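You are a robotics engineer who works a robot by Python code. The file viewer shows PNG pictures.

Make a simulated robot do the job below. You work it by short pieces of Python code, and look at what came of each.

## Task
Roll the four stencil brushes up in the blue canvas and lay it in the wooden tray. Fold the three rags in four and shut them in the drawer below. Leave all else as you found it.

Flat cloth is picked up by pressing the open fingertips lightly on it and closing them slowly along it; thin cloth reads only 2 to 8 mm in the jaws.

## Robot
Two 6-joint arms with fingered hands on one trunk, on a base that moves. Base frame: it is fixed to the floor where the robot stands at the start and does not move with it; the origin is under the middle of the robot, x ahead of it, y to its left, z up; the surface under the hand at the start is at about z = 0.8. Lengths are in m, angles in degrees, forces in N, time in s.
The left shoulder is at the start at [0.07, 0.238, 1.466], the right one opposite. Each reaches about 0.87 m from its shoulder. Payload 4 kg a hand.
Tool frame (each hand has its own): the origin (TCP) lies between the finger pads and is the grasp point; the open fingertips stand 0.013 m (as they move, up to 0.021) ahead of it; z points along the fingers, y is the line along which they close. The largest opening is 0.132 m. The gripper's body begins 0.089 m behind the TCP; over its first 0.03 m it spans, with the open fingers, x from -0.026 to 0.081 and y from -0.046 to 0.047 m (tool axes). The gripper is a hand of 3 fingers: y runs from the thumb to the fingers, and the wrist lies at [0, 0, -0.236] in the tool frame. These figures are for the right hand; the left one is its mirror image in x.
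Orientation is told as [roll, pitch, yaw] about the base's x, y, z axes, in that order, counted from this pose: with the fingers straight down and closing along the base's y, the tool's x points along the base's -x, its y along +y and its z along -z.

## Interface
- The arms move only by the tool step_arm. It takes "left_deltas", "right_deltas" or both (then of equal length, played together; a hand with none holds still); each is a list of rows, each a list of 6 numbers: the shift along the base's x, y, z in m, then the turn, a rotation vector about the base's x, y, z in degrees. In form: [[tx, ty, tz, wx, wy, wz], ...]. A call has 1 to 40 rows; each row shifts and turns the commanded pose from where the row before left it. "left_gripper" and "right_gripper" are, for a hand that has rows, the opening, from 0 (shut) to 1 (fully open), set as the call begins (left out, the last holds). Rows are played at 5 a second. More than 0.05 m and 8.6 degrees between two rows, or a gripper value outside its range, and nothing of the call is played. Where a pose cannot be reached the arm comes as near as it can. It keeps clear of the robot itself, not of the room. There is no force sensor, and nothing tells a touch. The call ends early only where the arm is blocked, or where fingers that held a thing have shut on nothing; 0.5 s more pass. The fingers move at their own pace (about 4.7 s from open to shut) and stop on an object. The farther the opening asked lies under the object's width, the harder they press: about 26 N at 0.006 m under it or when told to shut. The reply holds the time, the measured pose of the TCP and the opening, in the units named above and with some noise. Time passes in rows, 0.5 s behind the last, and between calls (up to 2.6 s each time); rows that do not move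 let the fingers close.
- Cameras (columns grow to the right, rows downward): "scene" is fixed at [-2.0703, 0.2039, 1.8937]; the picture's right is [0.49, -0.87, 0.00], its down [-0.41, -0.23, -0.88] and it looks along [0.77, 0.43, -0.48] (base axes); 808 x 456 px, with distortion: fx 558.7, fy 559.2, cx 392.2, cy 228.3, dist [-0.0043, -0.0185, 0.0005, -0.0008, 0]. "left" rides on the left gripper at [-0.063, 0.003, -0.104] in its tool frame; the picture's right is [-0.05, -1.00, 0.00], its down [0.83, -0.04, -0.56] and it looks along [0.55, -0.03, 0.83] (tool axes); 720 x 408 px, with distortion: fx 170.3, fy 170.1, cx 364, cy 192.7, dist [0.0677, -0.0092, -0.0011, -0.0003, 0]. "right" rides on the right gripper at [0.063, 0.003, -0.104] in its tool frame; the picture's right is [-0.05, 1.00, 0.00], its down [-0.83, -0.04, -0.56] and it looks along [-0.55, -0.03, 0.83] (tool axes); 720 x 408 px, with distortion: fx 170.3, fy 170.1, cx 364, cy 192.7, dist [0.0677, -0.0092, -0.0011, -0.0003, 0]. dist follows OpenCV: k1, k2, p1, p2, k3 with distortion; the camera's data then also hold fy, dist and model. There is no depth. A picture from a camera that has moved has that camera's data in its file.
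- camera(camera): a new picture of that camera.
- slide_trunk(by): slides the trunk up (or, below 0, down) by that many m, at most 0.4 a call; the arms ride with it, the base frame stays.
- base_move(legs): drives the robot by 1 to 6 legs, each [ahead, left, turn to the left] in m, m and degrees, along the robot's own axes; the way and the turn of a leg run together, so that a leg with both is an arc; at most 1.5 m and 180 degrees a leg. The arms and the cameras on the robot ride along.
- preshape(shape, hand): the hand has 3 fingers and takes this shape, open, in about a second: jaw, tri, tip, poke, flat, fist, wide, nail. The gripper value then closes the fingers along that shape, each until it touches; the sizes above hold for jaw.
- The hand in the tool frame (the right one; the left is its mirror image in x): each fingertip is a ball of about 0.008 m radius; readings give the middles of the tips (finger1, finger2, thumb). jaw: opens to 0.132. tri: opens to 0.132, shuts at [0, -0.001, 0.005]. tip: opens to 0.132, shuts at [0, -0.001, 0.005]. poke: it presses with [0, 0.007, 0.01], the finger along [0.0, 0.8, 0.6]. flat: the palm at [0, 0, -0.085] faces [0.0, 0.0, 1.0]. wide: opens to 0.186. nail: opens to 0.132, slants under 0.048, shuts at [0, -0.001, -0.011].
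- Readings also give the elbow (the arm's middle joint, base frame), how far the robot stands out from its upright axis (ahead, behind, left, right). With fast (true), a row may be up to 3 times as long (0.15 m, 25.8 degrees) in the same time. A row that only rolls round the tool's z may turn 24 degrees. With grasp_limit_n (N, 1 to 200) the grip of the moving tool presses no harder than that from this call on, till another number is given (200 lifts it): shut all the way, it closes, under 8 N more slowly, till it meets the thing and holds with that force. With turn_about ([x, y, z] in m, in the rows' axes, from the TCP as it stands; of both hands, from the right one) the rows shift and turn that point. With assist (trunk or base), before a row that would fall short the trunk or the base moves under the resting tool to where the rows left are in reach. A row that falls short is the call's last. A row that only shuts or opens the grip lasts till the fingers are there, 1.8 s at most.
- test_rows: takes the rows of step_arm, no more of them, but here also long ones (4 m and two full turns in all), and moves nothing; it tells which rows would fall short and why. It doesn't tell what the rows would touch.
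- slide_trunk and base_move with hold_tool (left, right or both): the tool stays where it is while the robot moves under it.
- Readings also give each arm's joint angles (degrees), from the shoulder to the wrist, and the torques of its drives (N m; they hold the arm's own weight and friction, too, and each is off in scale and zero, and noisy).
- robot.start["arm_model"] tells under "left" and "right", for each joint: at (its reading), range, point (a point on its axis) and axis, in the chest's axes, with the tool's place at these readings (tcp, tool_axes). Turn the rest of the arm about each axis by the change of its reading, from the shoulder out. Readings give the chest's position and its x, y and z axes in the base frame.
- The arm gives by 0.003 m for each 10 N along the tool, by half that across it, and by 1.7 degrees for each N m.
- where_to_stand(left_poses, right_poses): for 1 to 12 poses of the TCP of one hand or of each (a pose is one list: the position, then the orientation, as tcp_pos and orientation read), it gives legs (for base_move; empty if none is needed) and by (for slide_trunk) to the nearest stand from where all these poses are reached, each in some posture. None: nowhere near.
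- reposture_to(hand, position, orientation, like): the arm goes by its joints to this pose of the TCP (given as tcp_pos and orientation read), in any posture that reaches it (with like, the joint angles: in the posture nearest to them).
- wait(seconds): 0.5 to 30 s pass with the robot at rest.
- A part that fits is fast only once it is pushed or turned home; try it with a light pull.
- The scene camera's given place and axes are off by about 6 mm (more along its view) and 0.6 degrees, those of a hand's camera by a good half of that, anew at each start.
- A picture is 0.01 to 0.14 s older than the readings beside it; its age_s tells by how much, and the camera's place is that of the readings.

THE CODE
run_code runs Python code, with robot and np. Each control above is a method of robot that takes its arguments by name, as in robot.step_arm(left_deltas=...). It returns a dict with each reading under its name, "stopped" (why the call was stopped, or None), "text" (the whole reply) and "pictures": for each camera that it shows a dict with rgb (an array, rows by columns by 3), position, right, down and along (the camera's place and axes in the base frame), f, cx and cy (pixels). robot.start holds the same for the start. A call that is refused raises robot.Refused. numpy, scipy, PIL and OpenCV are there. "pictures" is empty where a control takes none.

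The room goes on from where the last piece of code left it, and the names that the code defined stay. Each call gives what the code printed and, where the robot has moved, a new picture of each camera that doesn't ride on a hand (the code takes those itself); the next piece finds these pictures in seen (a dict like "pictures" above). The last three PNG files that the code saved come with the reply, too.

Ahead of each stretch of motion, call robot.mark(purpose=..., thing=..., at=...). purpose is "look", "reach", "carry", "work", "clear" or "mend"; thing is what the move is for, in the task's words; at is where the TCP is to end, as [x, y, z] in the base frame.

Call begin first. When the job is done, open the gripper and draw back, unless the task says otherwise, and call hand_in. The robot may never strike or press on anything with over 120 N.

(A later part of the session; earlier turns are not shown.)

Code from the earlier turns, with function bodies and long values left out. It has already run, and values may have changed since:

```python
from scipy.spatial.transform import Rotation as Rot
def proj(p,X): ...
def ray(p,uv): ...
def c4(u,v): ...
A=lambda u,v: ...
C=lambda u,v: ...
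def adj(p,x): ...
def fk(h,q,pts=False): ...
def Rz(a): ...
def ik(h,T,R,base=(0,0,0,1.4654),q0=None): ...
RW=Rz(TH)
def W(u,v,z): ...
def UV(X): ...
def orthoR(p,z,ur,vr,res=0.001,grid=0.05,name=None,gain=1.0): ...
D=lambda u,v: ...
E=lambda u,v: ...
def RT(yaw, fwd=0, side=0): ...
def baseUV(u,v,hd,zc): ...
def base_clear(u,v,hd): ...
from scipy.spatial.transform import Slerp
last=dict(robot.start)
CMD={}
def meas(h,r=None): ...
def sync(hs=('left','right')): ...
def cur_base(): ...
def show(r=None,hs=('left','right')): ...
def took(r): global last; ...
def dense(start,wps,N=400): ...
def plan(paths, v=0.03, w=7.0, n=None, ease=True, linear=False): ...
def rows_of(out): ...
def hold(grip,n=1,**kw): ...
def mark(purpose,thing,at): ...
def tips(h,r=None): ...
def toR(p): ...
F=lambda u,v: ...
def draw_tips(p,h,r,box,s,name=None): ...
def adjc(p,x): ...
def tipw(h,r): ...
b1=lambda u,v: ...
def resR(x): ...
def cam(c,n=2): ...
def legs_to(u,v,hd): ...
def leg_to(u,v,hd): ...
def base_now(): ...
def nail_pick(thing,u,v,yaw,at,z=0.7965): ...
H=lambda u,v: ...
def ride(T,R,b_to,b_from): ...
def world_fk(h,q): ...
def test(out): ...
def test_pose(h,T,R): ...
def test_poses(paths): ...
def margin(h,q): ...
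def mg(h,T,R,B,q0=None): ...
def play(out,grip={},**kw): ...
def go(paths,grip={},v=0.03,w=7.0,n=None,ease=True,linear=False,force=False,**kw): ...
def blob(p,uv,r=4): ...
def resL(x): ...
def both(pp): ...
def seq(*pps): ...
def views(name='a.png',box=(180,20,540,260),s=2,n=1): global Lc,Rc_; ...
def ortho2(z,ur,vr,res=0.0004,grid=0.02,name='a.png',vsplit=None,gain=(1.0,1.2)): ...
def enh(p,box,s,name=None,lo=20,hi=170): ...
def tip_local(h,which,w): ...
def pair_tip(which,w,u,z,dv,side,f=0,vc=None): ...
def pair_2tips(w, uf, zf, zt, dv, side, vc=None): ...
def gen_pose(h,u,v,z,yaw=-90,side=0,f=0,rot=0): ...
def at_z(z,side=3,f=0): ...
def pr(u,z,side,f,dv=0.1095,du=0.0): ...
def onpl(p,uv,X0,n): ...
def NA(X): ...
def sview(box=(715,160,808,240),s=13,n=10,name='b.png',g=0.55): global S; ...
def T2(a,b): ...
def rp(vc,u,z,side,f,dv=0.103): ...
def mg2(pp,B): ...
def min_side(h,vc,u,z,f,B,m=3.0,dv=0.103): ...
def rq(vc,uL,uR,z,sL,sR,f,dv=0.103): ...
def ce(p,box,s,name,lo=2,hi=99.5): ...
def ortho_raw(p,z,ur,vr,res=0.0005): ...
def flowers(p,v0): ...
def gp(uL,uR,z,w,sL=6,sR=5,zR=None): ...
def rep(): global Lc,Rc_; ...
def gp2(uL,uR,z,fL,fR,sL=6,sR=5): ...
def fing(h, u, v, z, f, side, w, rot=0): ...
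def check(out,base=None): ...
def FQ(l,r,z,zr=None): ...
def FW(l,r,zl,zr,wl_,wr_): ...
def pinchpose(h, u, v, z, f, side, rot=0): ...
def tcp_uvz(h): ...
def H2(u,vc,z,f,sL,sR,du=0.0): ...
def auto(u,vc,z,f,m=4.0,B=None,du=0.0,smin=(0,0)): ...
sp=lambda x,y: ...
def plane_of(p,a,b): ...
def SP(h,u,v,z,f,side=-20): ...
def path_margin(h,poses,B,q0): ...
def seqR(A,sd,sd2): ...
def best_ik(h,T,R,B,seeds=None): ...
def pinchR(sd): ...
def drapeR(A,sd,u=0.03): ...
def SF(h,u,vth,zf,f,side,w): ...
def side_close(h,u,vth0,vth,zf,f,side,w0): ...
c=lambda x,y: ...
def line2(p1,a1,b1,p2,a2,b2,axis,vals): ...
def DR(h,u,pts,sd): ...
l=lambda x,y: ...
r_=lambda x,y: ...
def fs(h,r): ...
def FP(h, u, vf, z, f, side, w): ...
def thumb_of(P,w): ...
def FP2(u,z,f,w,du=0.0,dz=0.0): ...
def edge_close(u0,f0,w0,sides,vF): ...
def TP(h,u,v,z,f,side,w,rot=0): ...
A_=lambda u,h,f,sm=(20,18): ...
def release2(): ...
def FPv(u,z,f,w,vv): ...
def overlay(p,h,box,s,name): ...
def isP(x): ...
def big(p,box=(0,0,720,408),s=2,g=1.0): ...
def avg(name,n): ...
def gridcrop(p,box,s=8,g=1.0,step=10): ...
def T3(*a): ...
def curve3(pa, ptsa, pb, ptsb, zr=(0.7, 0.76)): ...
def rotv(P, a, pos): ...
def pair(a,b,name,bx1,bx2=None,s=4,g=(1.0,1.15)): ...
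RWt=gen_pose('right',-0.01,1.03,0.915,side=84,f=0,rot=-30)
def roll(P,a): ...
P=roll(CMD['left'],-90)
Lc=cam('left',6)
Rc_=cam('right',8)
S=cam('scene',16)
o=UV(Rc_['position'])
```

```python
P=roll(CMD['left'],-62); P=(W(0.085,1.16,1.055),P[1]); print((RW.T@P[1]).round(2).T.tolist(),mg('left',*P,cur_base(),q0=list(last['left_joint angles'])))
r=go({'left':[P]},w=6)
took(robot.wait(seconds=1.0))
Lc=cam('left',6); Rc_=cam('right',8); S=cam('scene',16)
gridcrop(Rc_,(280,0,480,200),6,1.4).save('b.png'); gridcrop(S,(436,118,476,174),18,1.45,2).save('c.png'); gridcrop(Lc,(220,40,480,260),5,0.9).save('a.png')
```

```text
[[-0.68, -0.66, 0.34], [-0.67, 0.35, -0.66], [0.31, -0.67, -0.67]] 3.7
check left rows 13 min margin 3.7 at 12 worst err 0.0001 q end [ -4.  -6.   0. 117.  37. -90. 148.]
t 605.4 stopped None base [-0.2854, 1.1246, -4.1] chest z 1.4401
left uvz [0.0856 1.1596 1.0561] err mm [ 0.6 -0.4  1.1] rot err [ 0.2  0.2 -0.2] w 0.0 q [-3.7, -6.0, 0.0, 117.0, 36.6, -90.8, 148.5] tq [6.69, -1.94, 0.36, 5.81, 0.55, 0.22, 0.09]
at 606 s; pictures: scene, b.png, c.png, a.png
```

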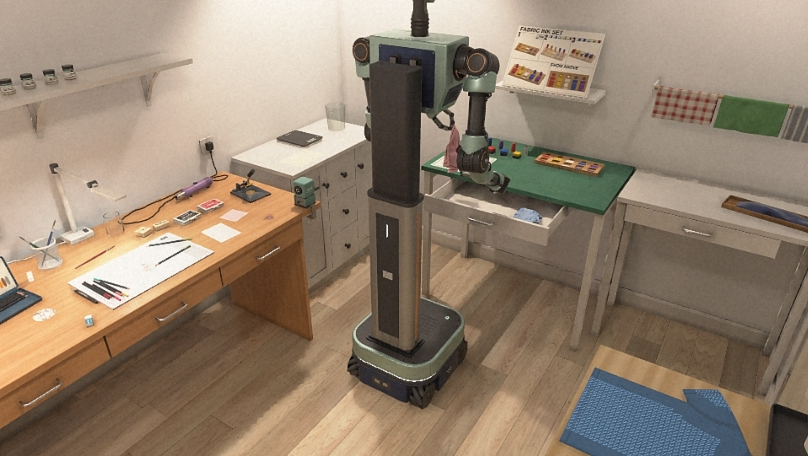

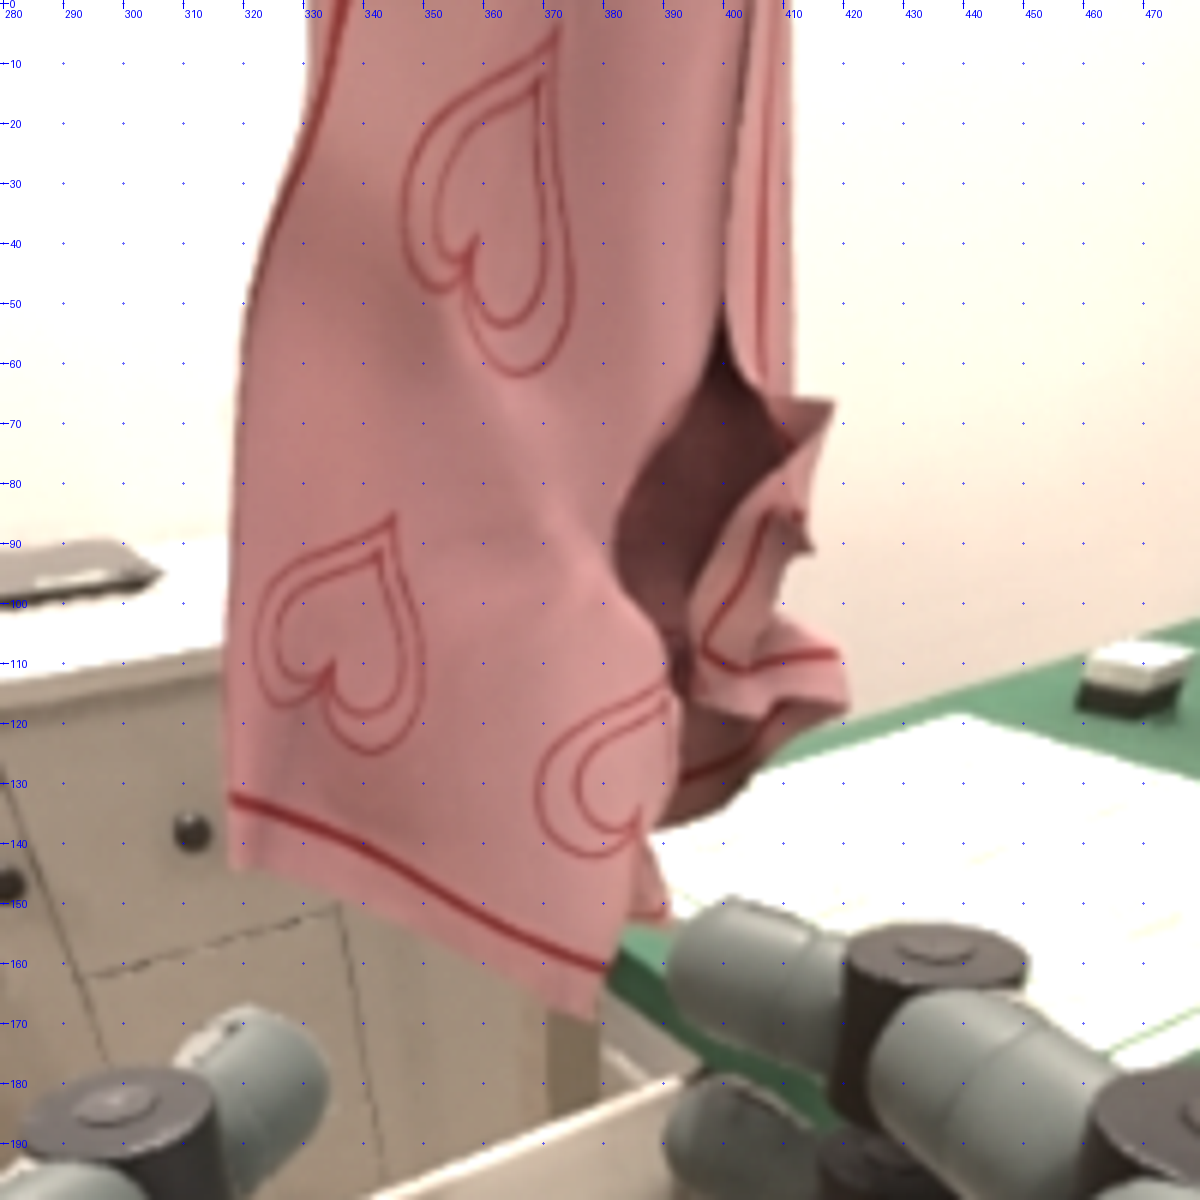

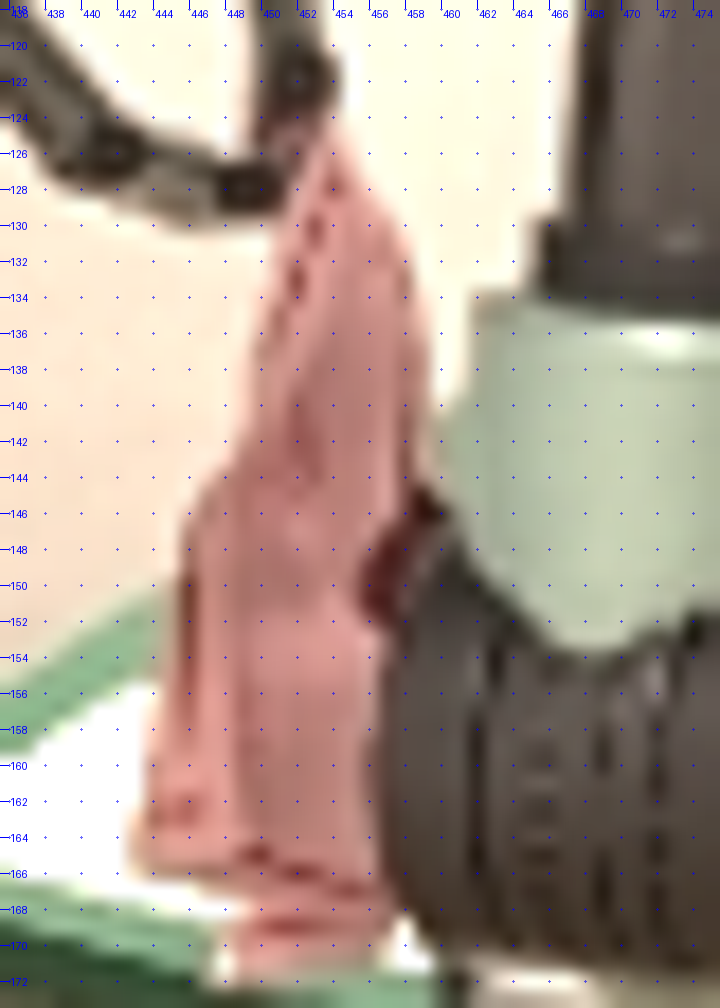

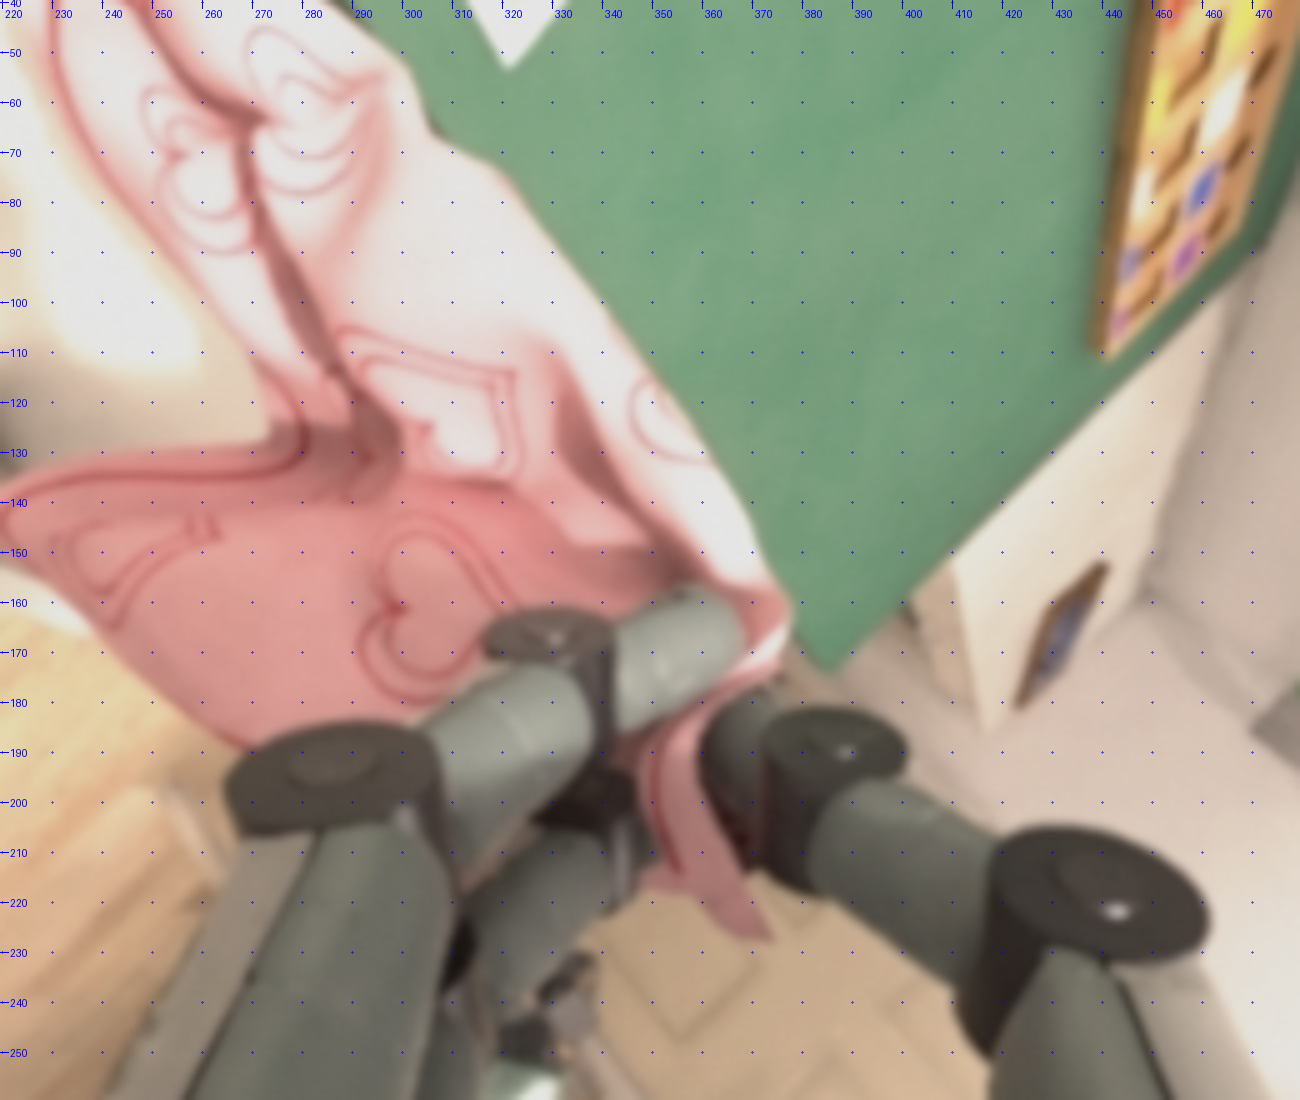

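```python
Rv1=Rc_
P=gen_pose('right',0.06,1.055,0.955,side=84,f=0,rot=-30); print(best_ik('right',*P,cur_base()))
r=go({'right':[P]},{'right':0.034},v=0.02)
Rc_=cam('right',8); Lc=cam('left',6)
gridcrop(Rc_,(280,40,440,220),7,1.4).save('b.png'); gridcrop(Rv1,(385,50,435,135),14,1.4,5).save('a.png'); gridcrop(Lc,(220,0,480,260),5,0.85).save('c.png')
```

```text
(np.float64(13.4), array([-13.,   2.,   0.,  82.,  97., -60., -21.]))
check right rows 7 min margin 13.4 at 6 worst err 0.0000 q end [-13.   2.   0.  82.  97. -60. -21.]
t 608.3 stopped None base [-0.2854, 1.1246, -4.1] chest z 1.4401
right uvz [0.0599 1.0546 0.9551] err mm [-0.1 -0.4  0.1] rot err [-0.2  0.   0. ] w 0.0333 q [-13.3, 1.8, 0.0, 82.4, 97.0, -59.9, -20.9] tq [4.52, -0.55, -0.14, 6.17, 0.63, -0.29, 0.05]
at 608 s; pictures: scene, b.png, a.png, c.png
```

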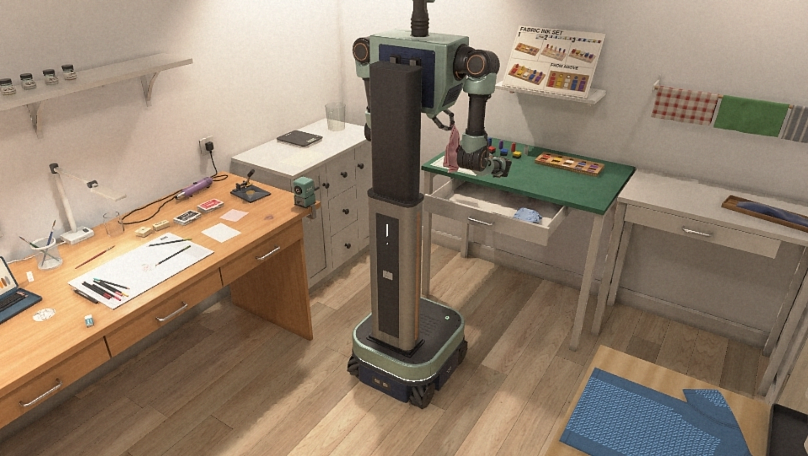

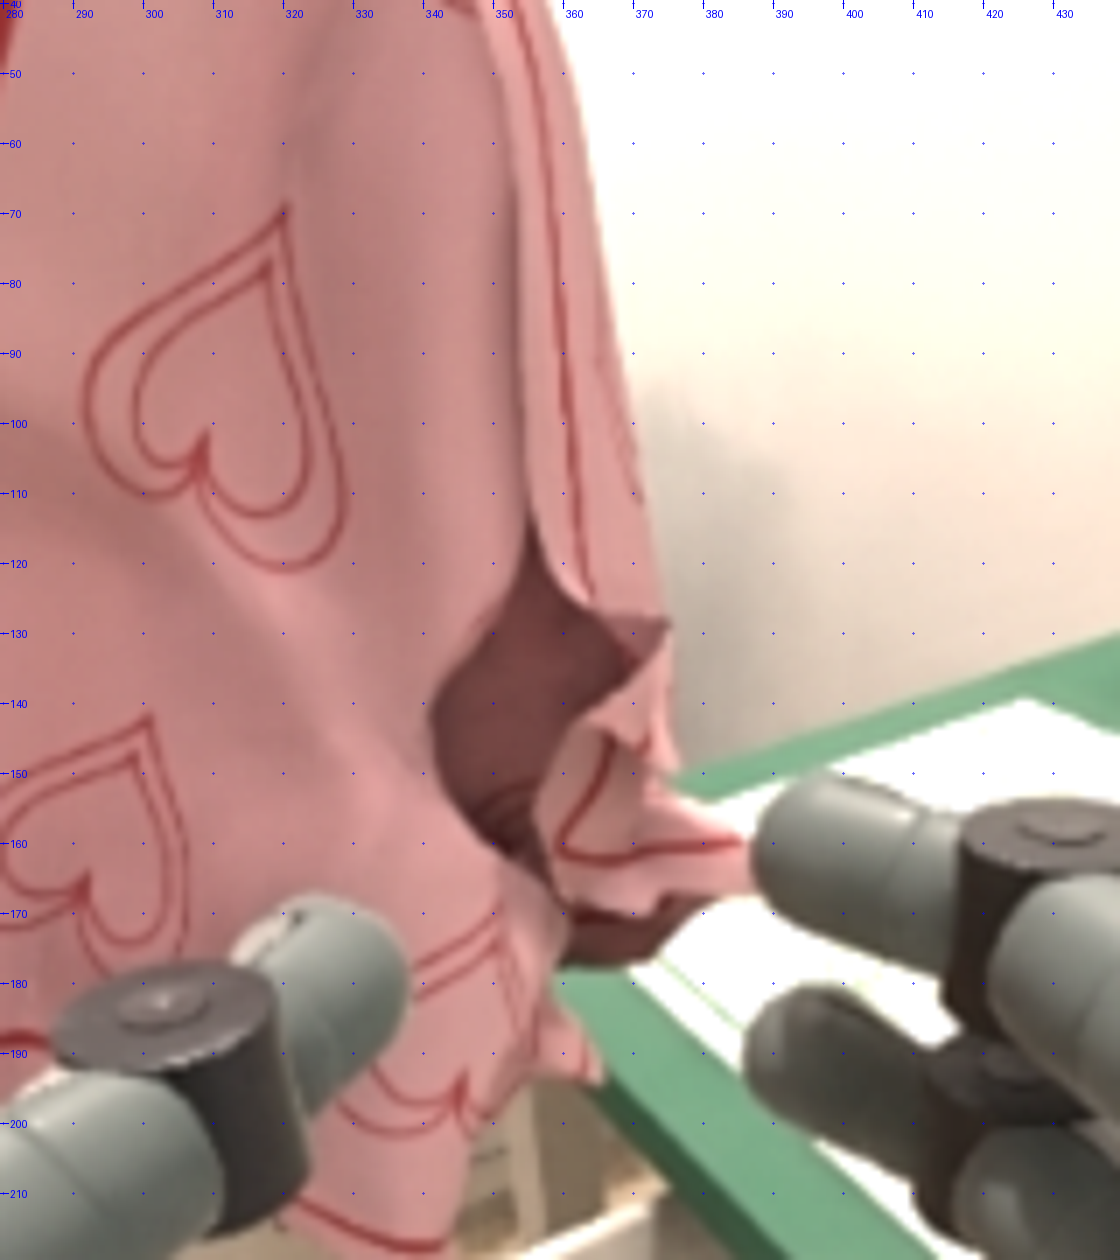

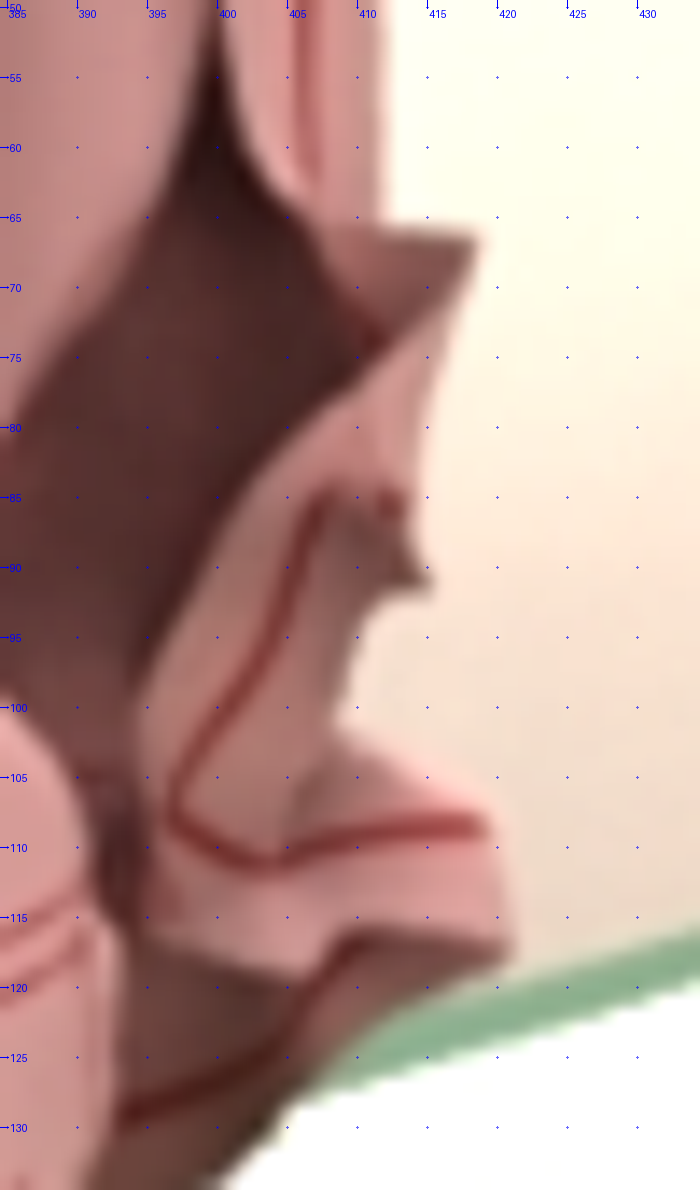

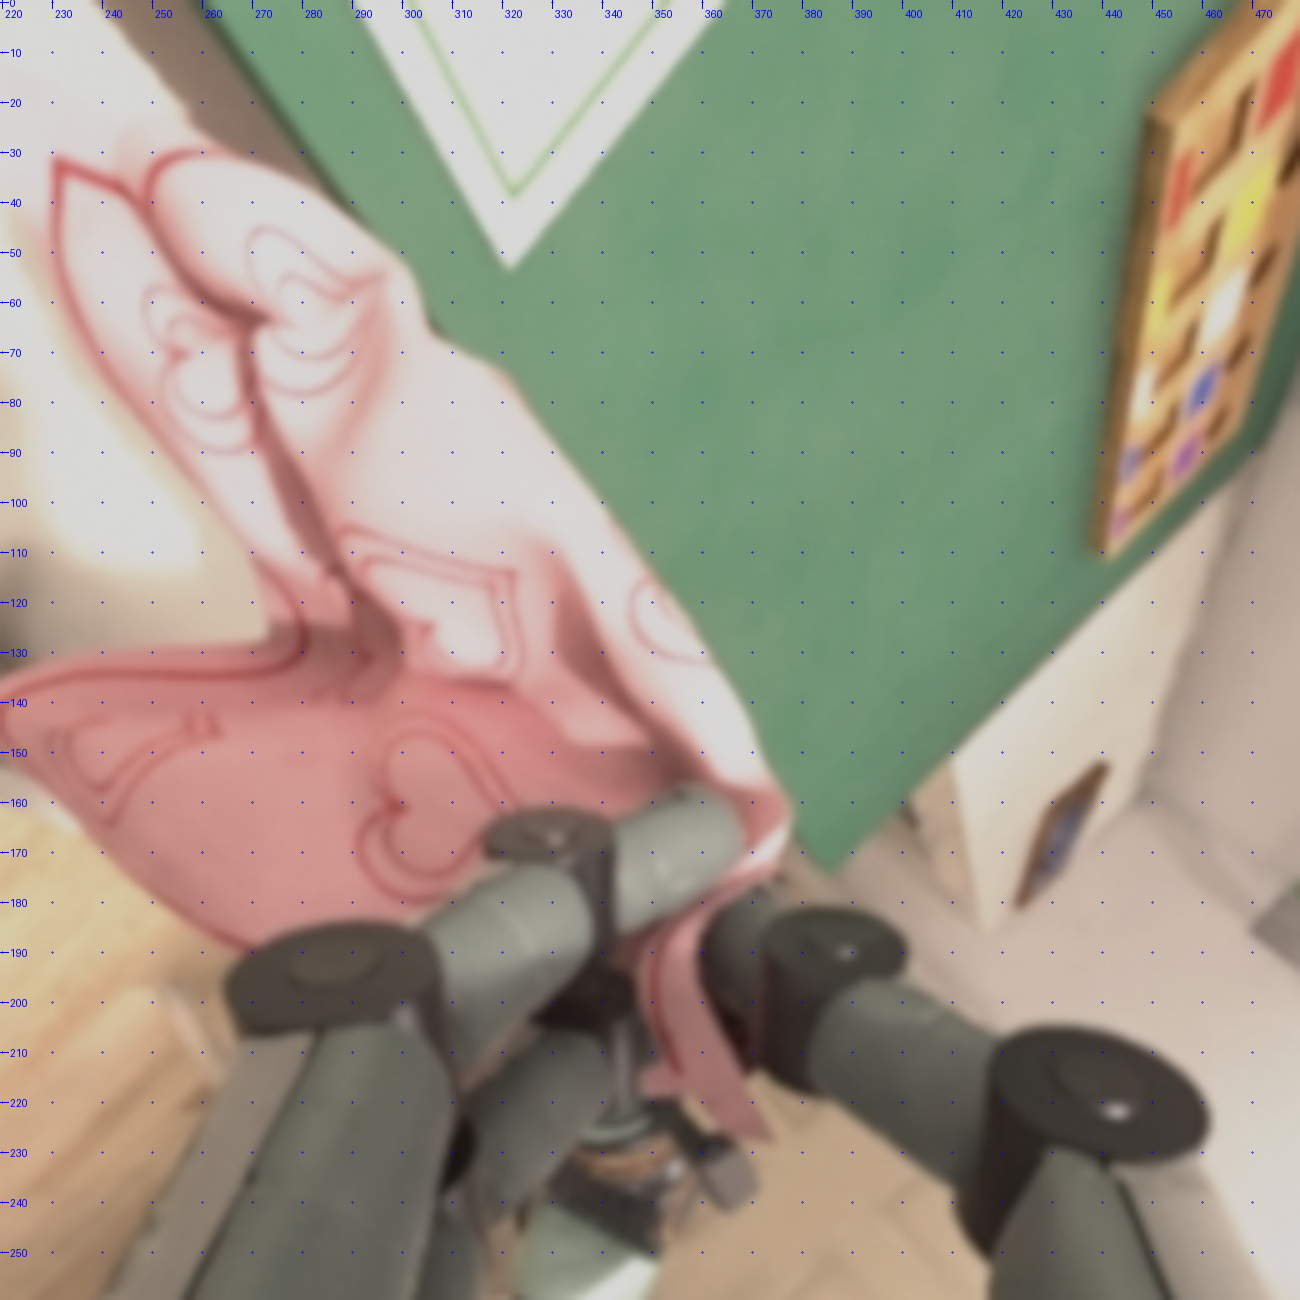

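```python
for k,(a,b) in {'FRb':((396.8,107.5),(359,161)),'apex':((418.7,66.3),(375.3,128.5)),'rh':((419,108.3),(385,160)),'rh1':((404,111.2),(368,162.3)),'tip':((393.5,116),(358,167.5)),'b_up':((407.5,85),(366.7,145)),'hem_up':((406.5,62),(364,124)),'hemedge':((394,100),(355.7,154)),'lowedge':((406.5,119),(371,170.5)),'heartRMtip':((391,113),(351,168.5)),'heartLMtip':((372,5),(320.3,68.5)),'heartLMdim':((359,38.5),(309,101)),'heartRLdim':((335,109),(292,164.5))}.items(): print(k,T3((Rv1,a),(Rc_,b)))
print(tips('left'))
```

```text
FRb (array([0.0946, 1.1252, 0.9283]), [[-0.2, -0.2], [0.2, 0.2]])
apex (array([0.1073, 1.1102, 0.9669]), [[-0.0, -0.0], [0.0, 0.0]])
rh (array([0.1265, 1.1188, 0.9226]), [[0.2, 0.1], [-0.2, -0.1]])
rh1 (array([0.1074, 1.1261, 0.9217]), [[-0.3, -0.3], [0.4, 0.3]])
tip (array([0.0947, 1.1302, 0.9172]), [[0.0, 0.0], [-0.0, -0.0]])
b_up (array([0.0985, 1.1137, 0.9514]), [[0.3, 0.3], [-0.3, -0.2]])
hem_up (array([0.1002, 1.1207, 0.9703]), [[0.5, 0.5], [-0.5, -0.4]])
hemedge (array([0.0931, 1.1295, 0.9358]), [[-0.1, -0.1], [0.1, 0.1]])
lowedge (array([0.1071, 1.1194, 0.9138]), [[-0.3, -0.2], [0.3, 0.2]])
heartRMtip (array([0.0809, 1.1188, 0.926 ]), [[-0.4, -0.3], [0.4, 0.3]])
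heartLMtip (array([0.0768, 1.1516, 1.0129]), [[-0.2, -0.3], [0.2, 0.3]])
heartLMdim (array([0.0594, 1.1487, 0.9909]), [[-0.0, -0.1], [0.0, 0.0]])
heartRLdim (array([0.0259, 1.1559, 0.9319]), [[0.2, 0.2], [-0.3, -0.2]])
[[0.0923 1.1651 1.0431]
 [0.0773 1.1495 1.055 ]
 [0.0883 1.1563 1.0542]]
at 608 s; pictures: none, as the robot has not moved
```

```python
GR=gen_pose('right',0.114,1.122,0.945,side=86,f=0,rot=-38); zt=GR[1][:,2]
r=go({'right':[(GR[0]-0.045*zt,GR[1]),GR]},{'right':0.03},v=0.012,w=4)
Rc_=cam('right',6); print(tips('right'))
gridcrop(Rc_,(280,60,460,250),6,1.4).save('b.png')
```

```text
check right rows 10 min margin 2.4 at 9 worst err 0.0001 q end [ -7.  -9.   0.  71.  96. -51. -30.]
t 610.7 stopped None base [-0.2854, 1.1246, -4.1] chest z 1.4402
right uvz [0.1145 1.1225 0.9449] err mm [ 0.5  0.5 -0.1] rot err [-0.1 -0.2 -0.2] w 0.0311 q [-6.6, -9.4, 0.0, 71.2, 96.1, -50.9, -29.8] tq [6.07, -3.42, -0.29, 6.05, 0.64, -0.44, 0.02]
[[0.136  1.1125 0.9571]
 [0.135  1.1117 0.9326]
 [0.0982 1.1402 0.9446]]
at 611 s; pictures: scene, b.png
```

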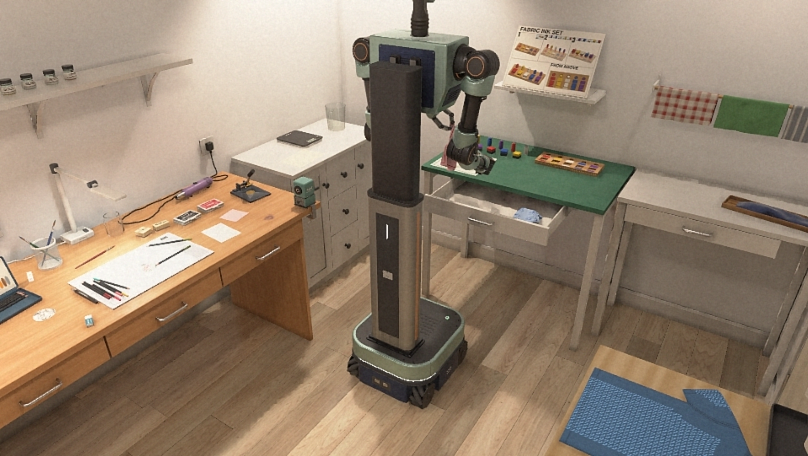

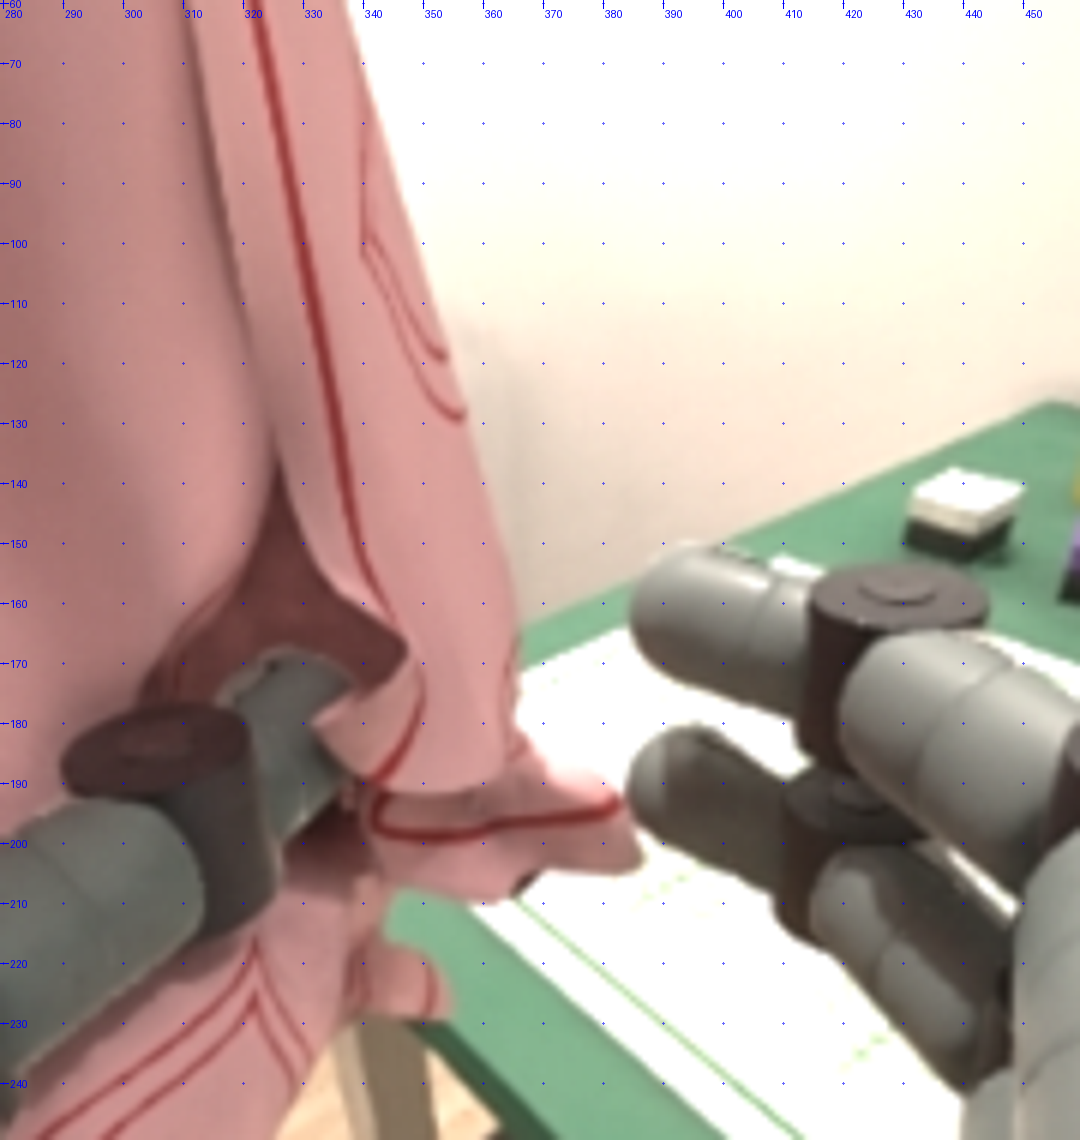

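```python
r=hold({'right':0.0},n=2,grasp_limit_n=20)
Rc_=cam('right',6); print(tips('right'))
gridcrop(Rc_,(280,60,460,250),6,1.4).save('b.png')
```

```text
t 613.4 stopped None base [-0.2854, 1.1246, -4.1] chest z 1.4402
right uvz [0.1143 1.1224 0.9449] err mm [ 0.3  0.4 -0.1] rot err [-0.1 -0.2 -0.2] w 0.0 q [-6.6, -9.4, 0.0, 71.2, 96.1, -50.9, -29.7] tq [5.87, -3.11, -0.15, 6.1, 0.59, -0.43, 0.03]
[[0.1234 1.1246 0.9565]
 [0.1132 1.1254 0.9329]
 [0.1132 1.1287 0.9444]]
at 614 s; pictures: scene, b.png
```

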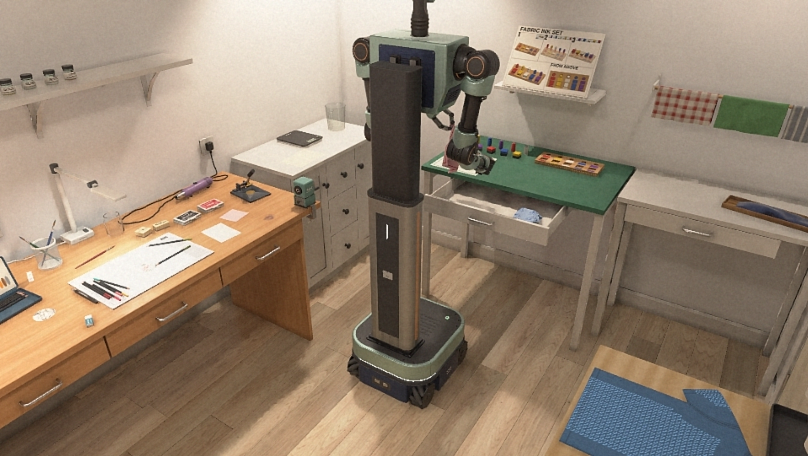

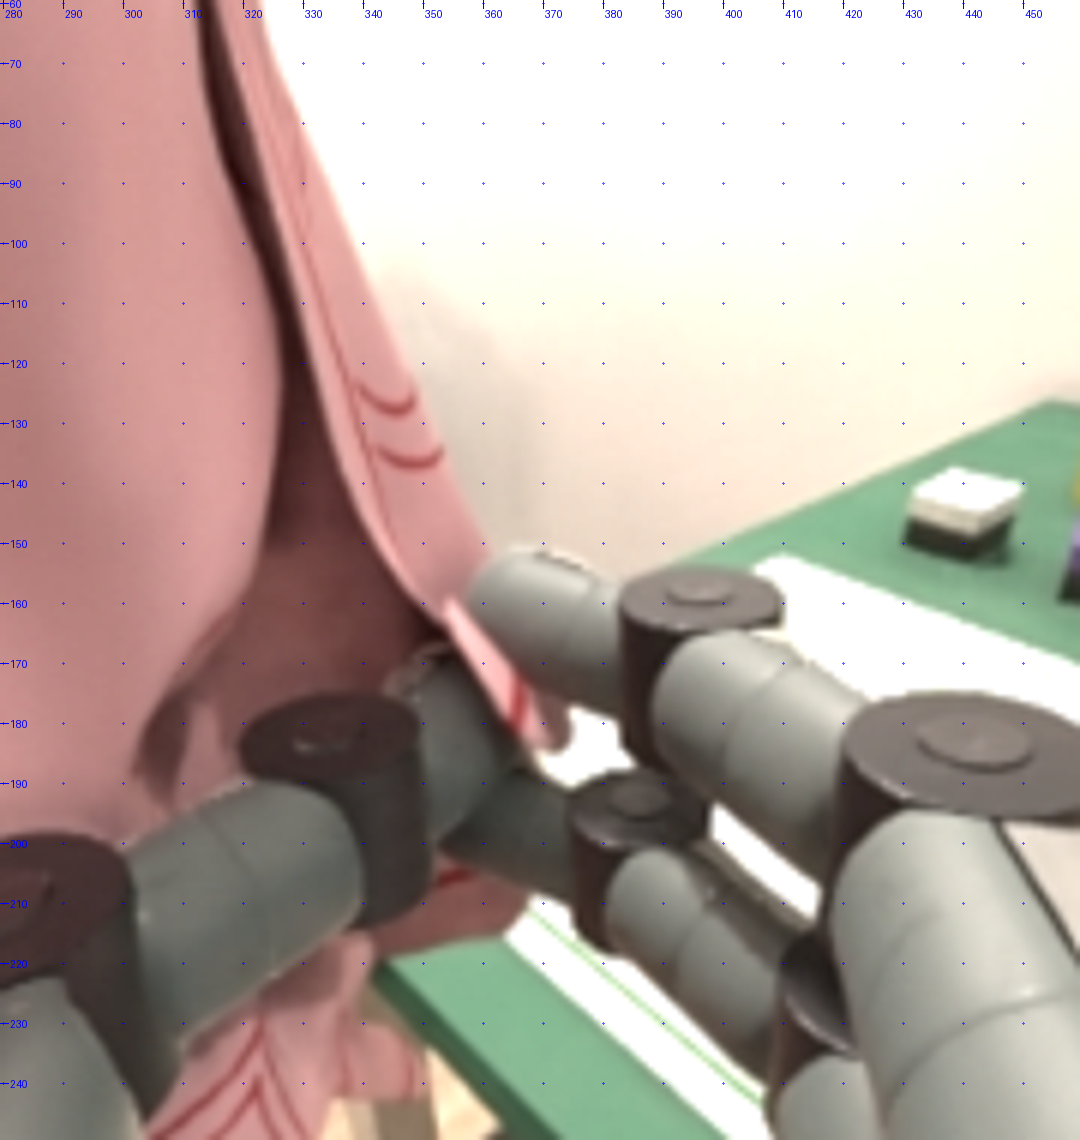

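```python
L0p=CMD['left']; R0p=CMD['right']
LS=gen_pose('left',0.11,1.165,1.06,side=42,f=25); RS=gen_pose('right',0.11,1.043,1.06,side=42,f=25)
slR=Slerp([0,1],Rot.from_matrix([R0p[1],RS[1]]))
pl=[];pr=[]
for t,pos in [(0.33,(0.118,1.10,0.975)),(0.66,(0.116,1.068,1.015)),(1.0,(0.11,1.043,1.06))]:
    pl.append((L0p[0]+(LS[0]-L0p[0])*t,roll(L0p,152*t)[1])); pr.append((W(*pos),slR(t).as_matrix()))
    print(np.linalg.norm(pl[-1][0]-pr[-1][0]))
pl[-1]=LS
r=go({'left':pl,'right':pr},v=0.014,w=7.5)
took(robot.wait(seconds=0.5))
Lc=cam('left',6); Rc_=cam('right',6); S=cam('scene',8)
pair(Lc,Rc_,'a.png',(230,0,500,260),s=3); gridcrop(S,(430,115,520,205),11,1.3,10).save('c.png')
```

```text
0.1052616145610543
0.10567511532995842
0.12200000000000014
check left rows 23 min margin 3.7 at 0 worst err 0.0001 q end [  0.  -4.   0. 113.  38. -90.  -2.]
check right rows 23 min margin 2.5 at 0 worst err 0.0001 q end [  0.  -5.   0. 113.  37. -90.  -3.]
t 621.6 stopped None base [-0.2854, 1.1246, -4.1] chest z 1.4402
left uvz [0.1107 1.1639 1.0603] err mm [ 0.7 -1.1  0.3] rot err [-0.  -0.2 -0.1] w 0.0 q [0.5, -4.3, 0.0, 113.1, 38.2, -90.0, -2.5] tq [7.69, -0.83, 0.34, 5.32, 0.61, 0.22, 0.02]
right uvz [0.1108 1.0432 1.0602] err mm [0.8 0.2 0.2] rot err [-0.  -0.   0.1] w 0.0 q [0.3, -5.5, 0.0, 113.3, 36.9, -90.2, -2.6] tq [7.98, -1.72, -0.26, 6.4, 0.57, 0.41, 0.05]
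at 622 s; pictures: scene, a.png, c.png
```

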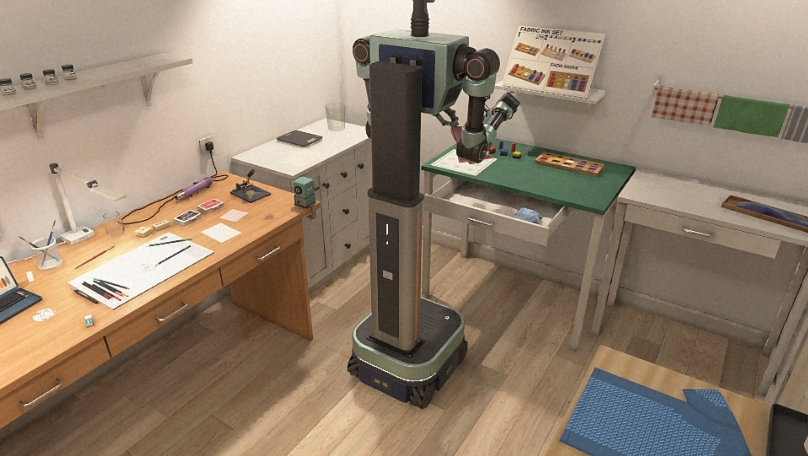

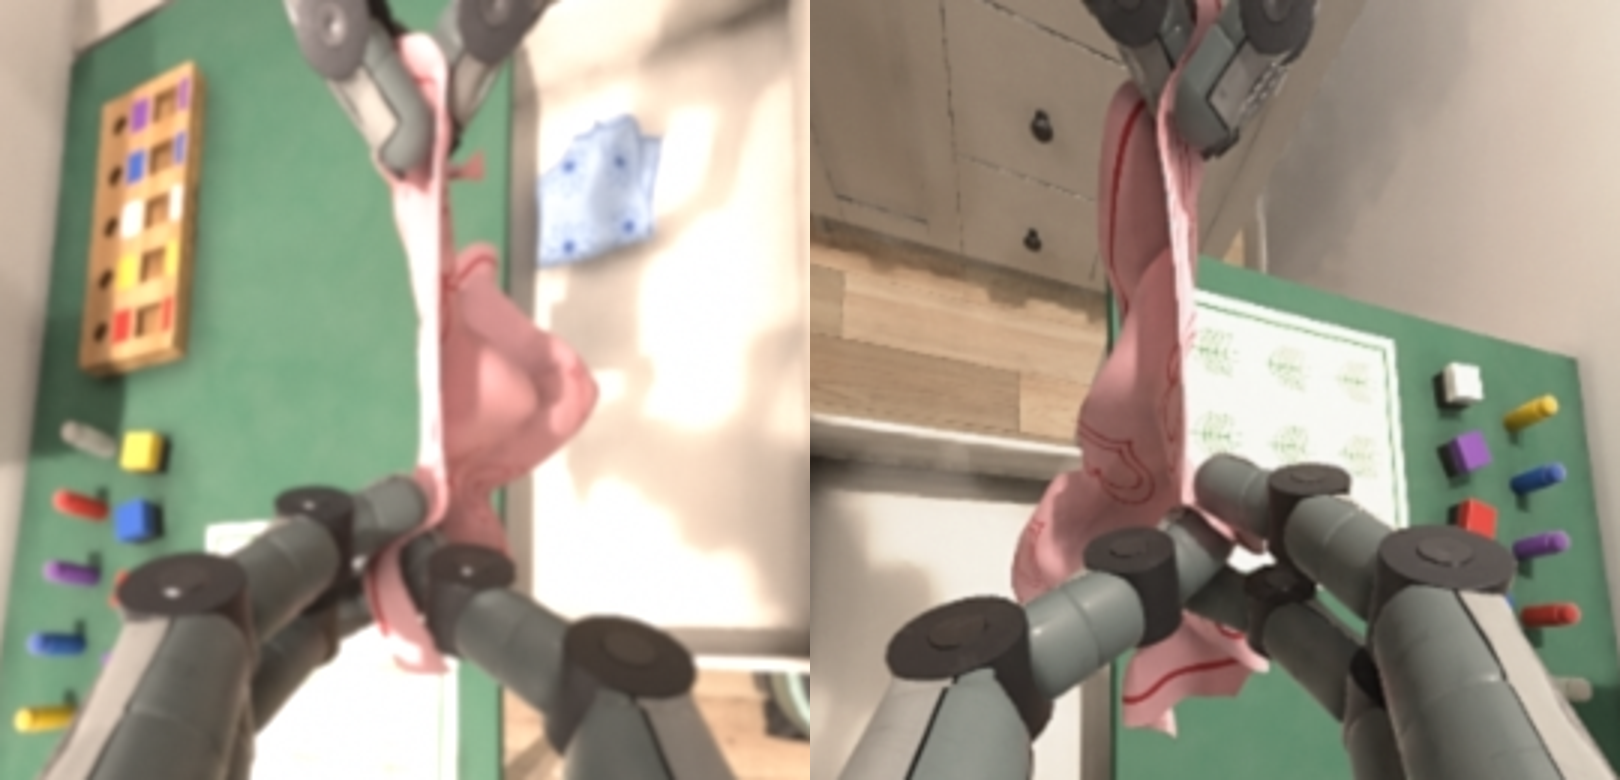

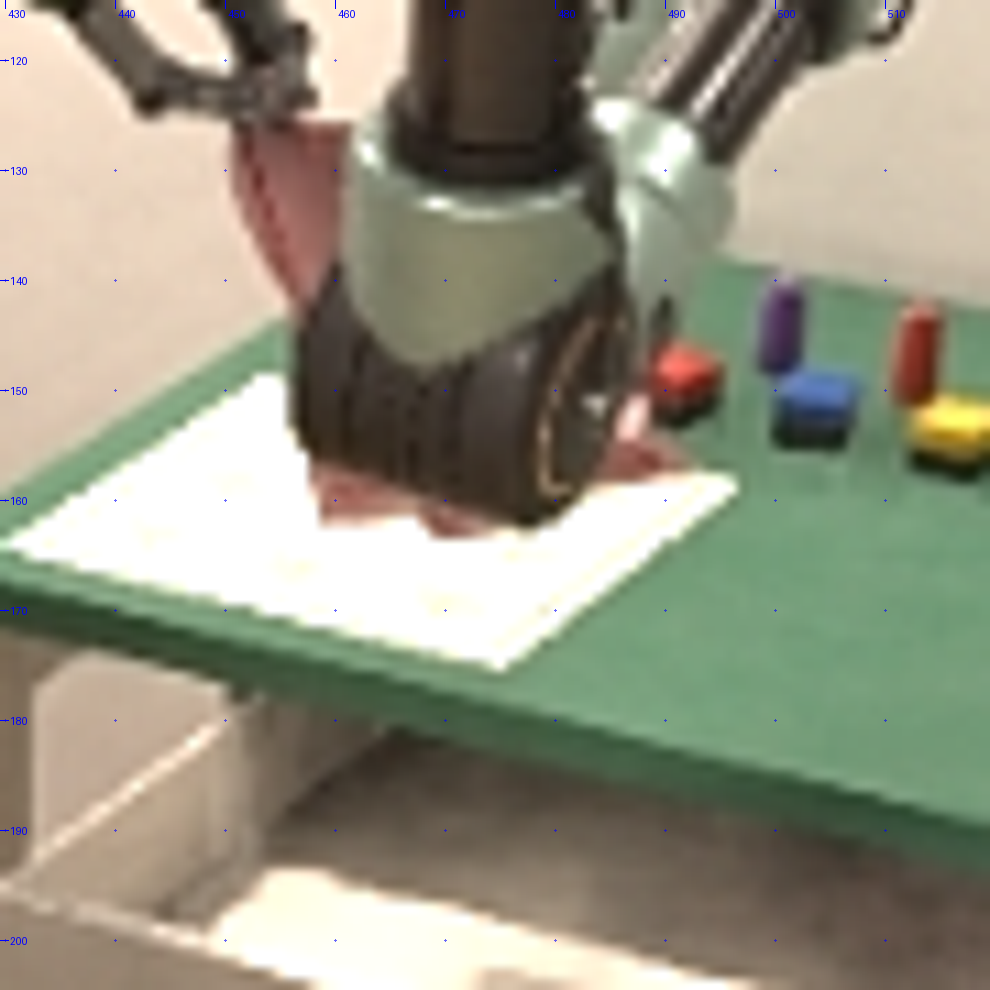

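```python
def HH(u,vc,z,f,s,dv): return {'left':gen_pose('left',u,vc+dv,z,side=s,f=f),'right':gen_pose('right',u,vc-dv,z,side=s,f=f)}
for ub,zc in [(-0.37,1.44),(-0.30,1.44),(-0.37,1.33)]:
    B=baseUV(ub,0.906,0,zc); print(ub,zc)
    for (u,z,f) in [(0.43,1.02,30),(0.43,1.02,45),(0.39,0.97,40),(0.33,0.92,42),(0.26,0.86,45),(0.205,0.825,45)]:
        P=HH(u,0.906,z,f,41,0.061); print('  ',(u,z,f),[mg(h,*P[h],B,q0=[30,-5,0,70,40,-70,0]) for h in P])
print(last['stands out'])
```

```text
-0.37 1.44
   (0.43, 1.02, 30) [-99, -99]
   (0.43, 1.02, 45) [-99, -99]
   (0.39, 0.97, 40) [-99, -99]
   (0.33, 0.92, 42) [-99, -99]
   (0.26, 0.86, 45) [np.float64(10.2), np.float64(12.7)]
   (0.205, 0.825, 45) [np.float64(7.4), np.float64(9.6)]
-0.3 1.44
   (0.43, 1.02, 30) [np.float64(15.9), np.float64(18.8)]
   (0.43, 1.02, 45) [np.float64(13.1), np.float64(15.9)]
   (0.39, 0.97, 40) [np.float64(11.5), np.float64(14.3)]
   (0.33, 0.92, 42) [np.float64(7.1), np.float64(9.3)]
   (0.26, 0.86, 45) [np.float64(7.1), np.float64(9.2)]
   (0.205, 0.825, 45) [np.float64(7.0), np.float64(9.2)]
-0.37 1.33
   (0.43, 1.02, 30) [-99, -99]
   (0.43, 1.02, 45) [np.float64(16.0), np.float64(18.9)]
   (0.39, 0.97, 40) [np.float64(15.5), np.float64(18.4)]
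   (0.33, 0.92, 42) [np.float64(11.0), np.float64(13.8)]
   (0.26, 0.86, 45) [np.float64(6.8), np.float64(8.9)]
   (0.205, 0.825, 45) [np.float64(6.6), np.float64(8.7)]
[0.52, 0.26, 0.3, 0.3]
at 622 s; pictures: none, as the robot has not moved
```

```python
vc=0.908
mark('mend','pink printed square, back to its place',W(0.21,vc-0.061,0.825))
r=took(robot.base_move(legs=[leg_to(-0.30,0.904,0)])); sync(); show(); print(base_now())
dv=np.linalg.norm(CMD['left'][0]-CMD['right'][0])/2; print(dv)
r=go(seq(HH(0.32,vc,1.055,30,41,dv),HH(0.425,vc,1.025,34,41,dv)),v=0.022)
took(robot.wait(seconds=0.5))
Lc=cam('left',4); Rc_=cam('right',4); S=cam('scene',8)
pair(Lc,Rc_,'a.png',(230,0,500,260),s=3); gridcrop(S,(470,95,590,195),9,1.2,10).save('c.png')
```

```text
t 624.7 stopped None base [-0.2308, 0.9222, -4.0] chest z 1.4402
left uvz [0.1817 0.965  1.0604] err mm [0. 0. 0.] rot err [0. 0. 0.] w 0.0 q [0.6, -4.4, 0.0, 113.1, 38.1, -90.1, -2.5] tq [7.03, -1.25, 0.35, 5.85, 0.55, 0.24, 0.11]
right uvz [0.181  0.8442 1.0604] err mm [0. 0. 0.] rot err [0. 0. 0.] w 0.0 q [0.3, -5.4, 0.0, 113.4, 37.0, -90.2, -2.4] tq [7.57, -1.83, -0.18, 6.93, 0.5, 0.32, 0.01]
[-0.2993  0.9023  0.3   ]
0.060395053605407104
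check left rows 14 min margin 5.0 at 0 worst err 0.0001 q end [ 44.  -2.   0.  41.  46. -61. -27.]
check right rows 14 min margin 6.8 at 0 worst err 0.0000 q end [ 43.  -2.   0.  43.  45. -60. -26.]
t 628.8 stopped None base [-0.2309, 0.9223, -4.0] chest z 1.4402
left uvz [0.4252 0.968  1.0248] err mm [ 0.2 -0.4 -0.2] rot err [-0.2 -0.   0.2] w 0.0 q [42.2, -1.8, 0.0, 44.4, 46.1, -61.6, -25.8] tq [16.8, 0.29, 0.35, 5.94, 0.52, 0.11, 0.13]
right uvz [0.4247 0.8483 1.0245] err mm [-0.3  0.7 -0.5] rot err [-0.   0.2 -0. ] w 0.0 q [42.0, -2.8, 0.0, 44.8, 44.8, -61.3, -24.9] tq [17.68, -0.25, -0.18, 7.2, 0.55, 0.22, 0.06]
at 630 s; pictures: scene, a.png, c.png
```

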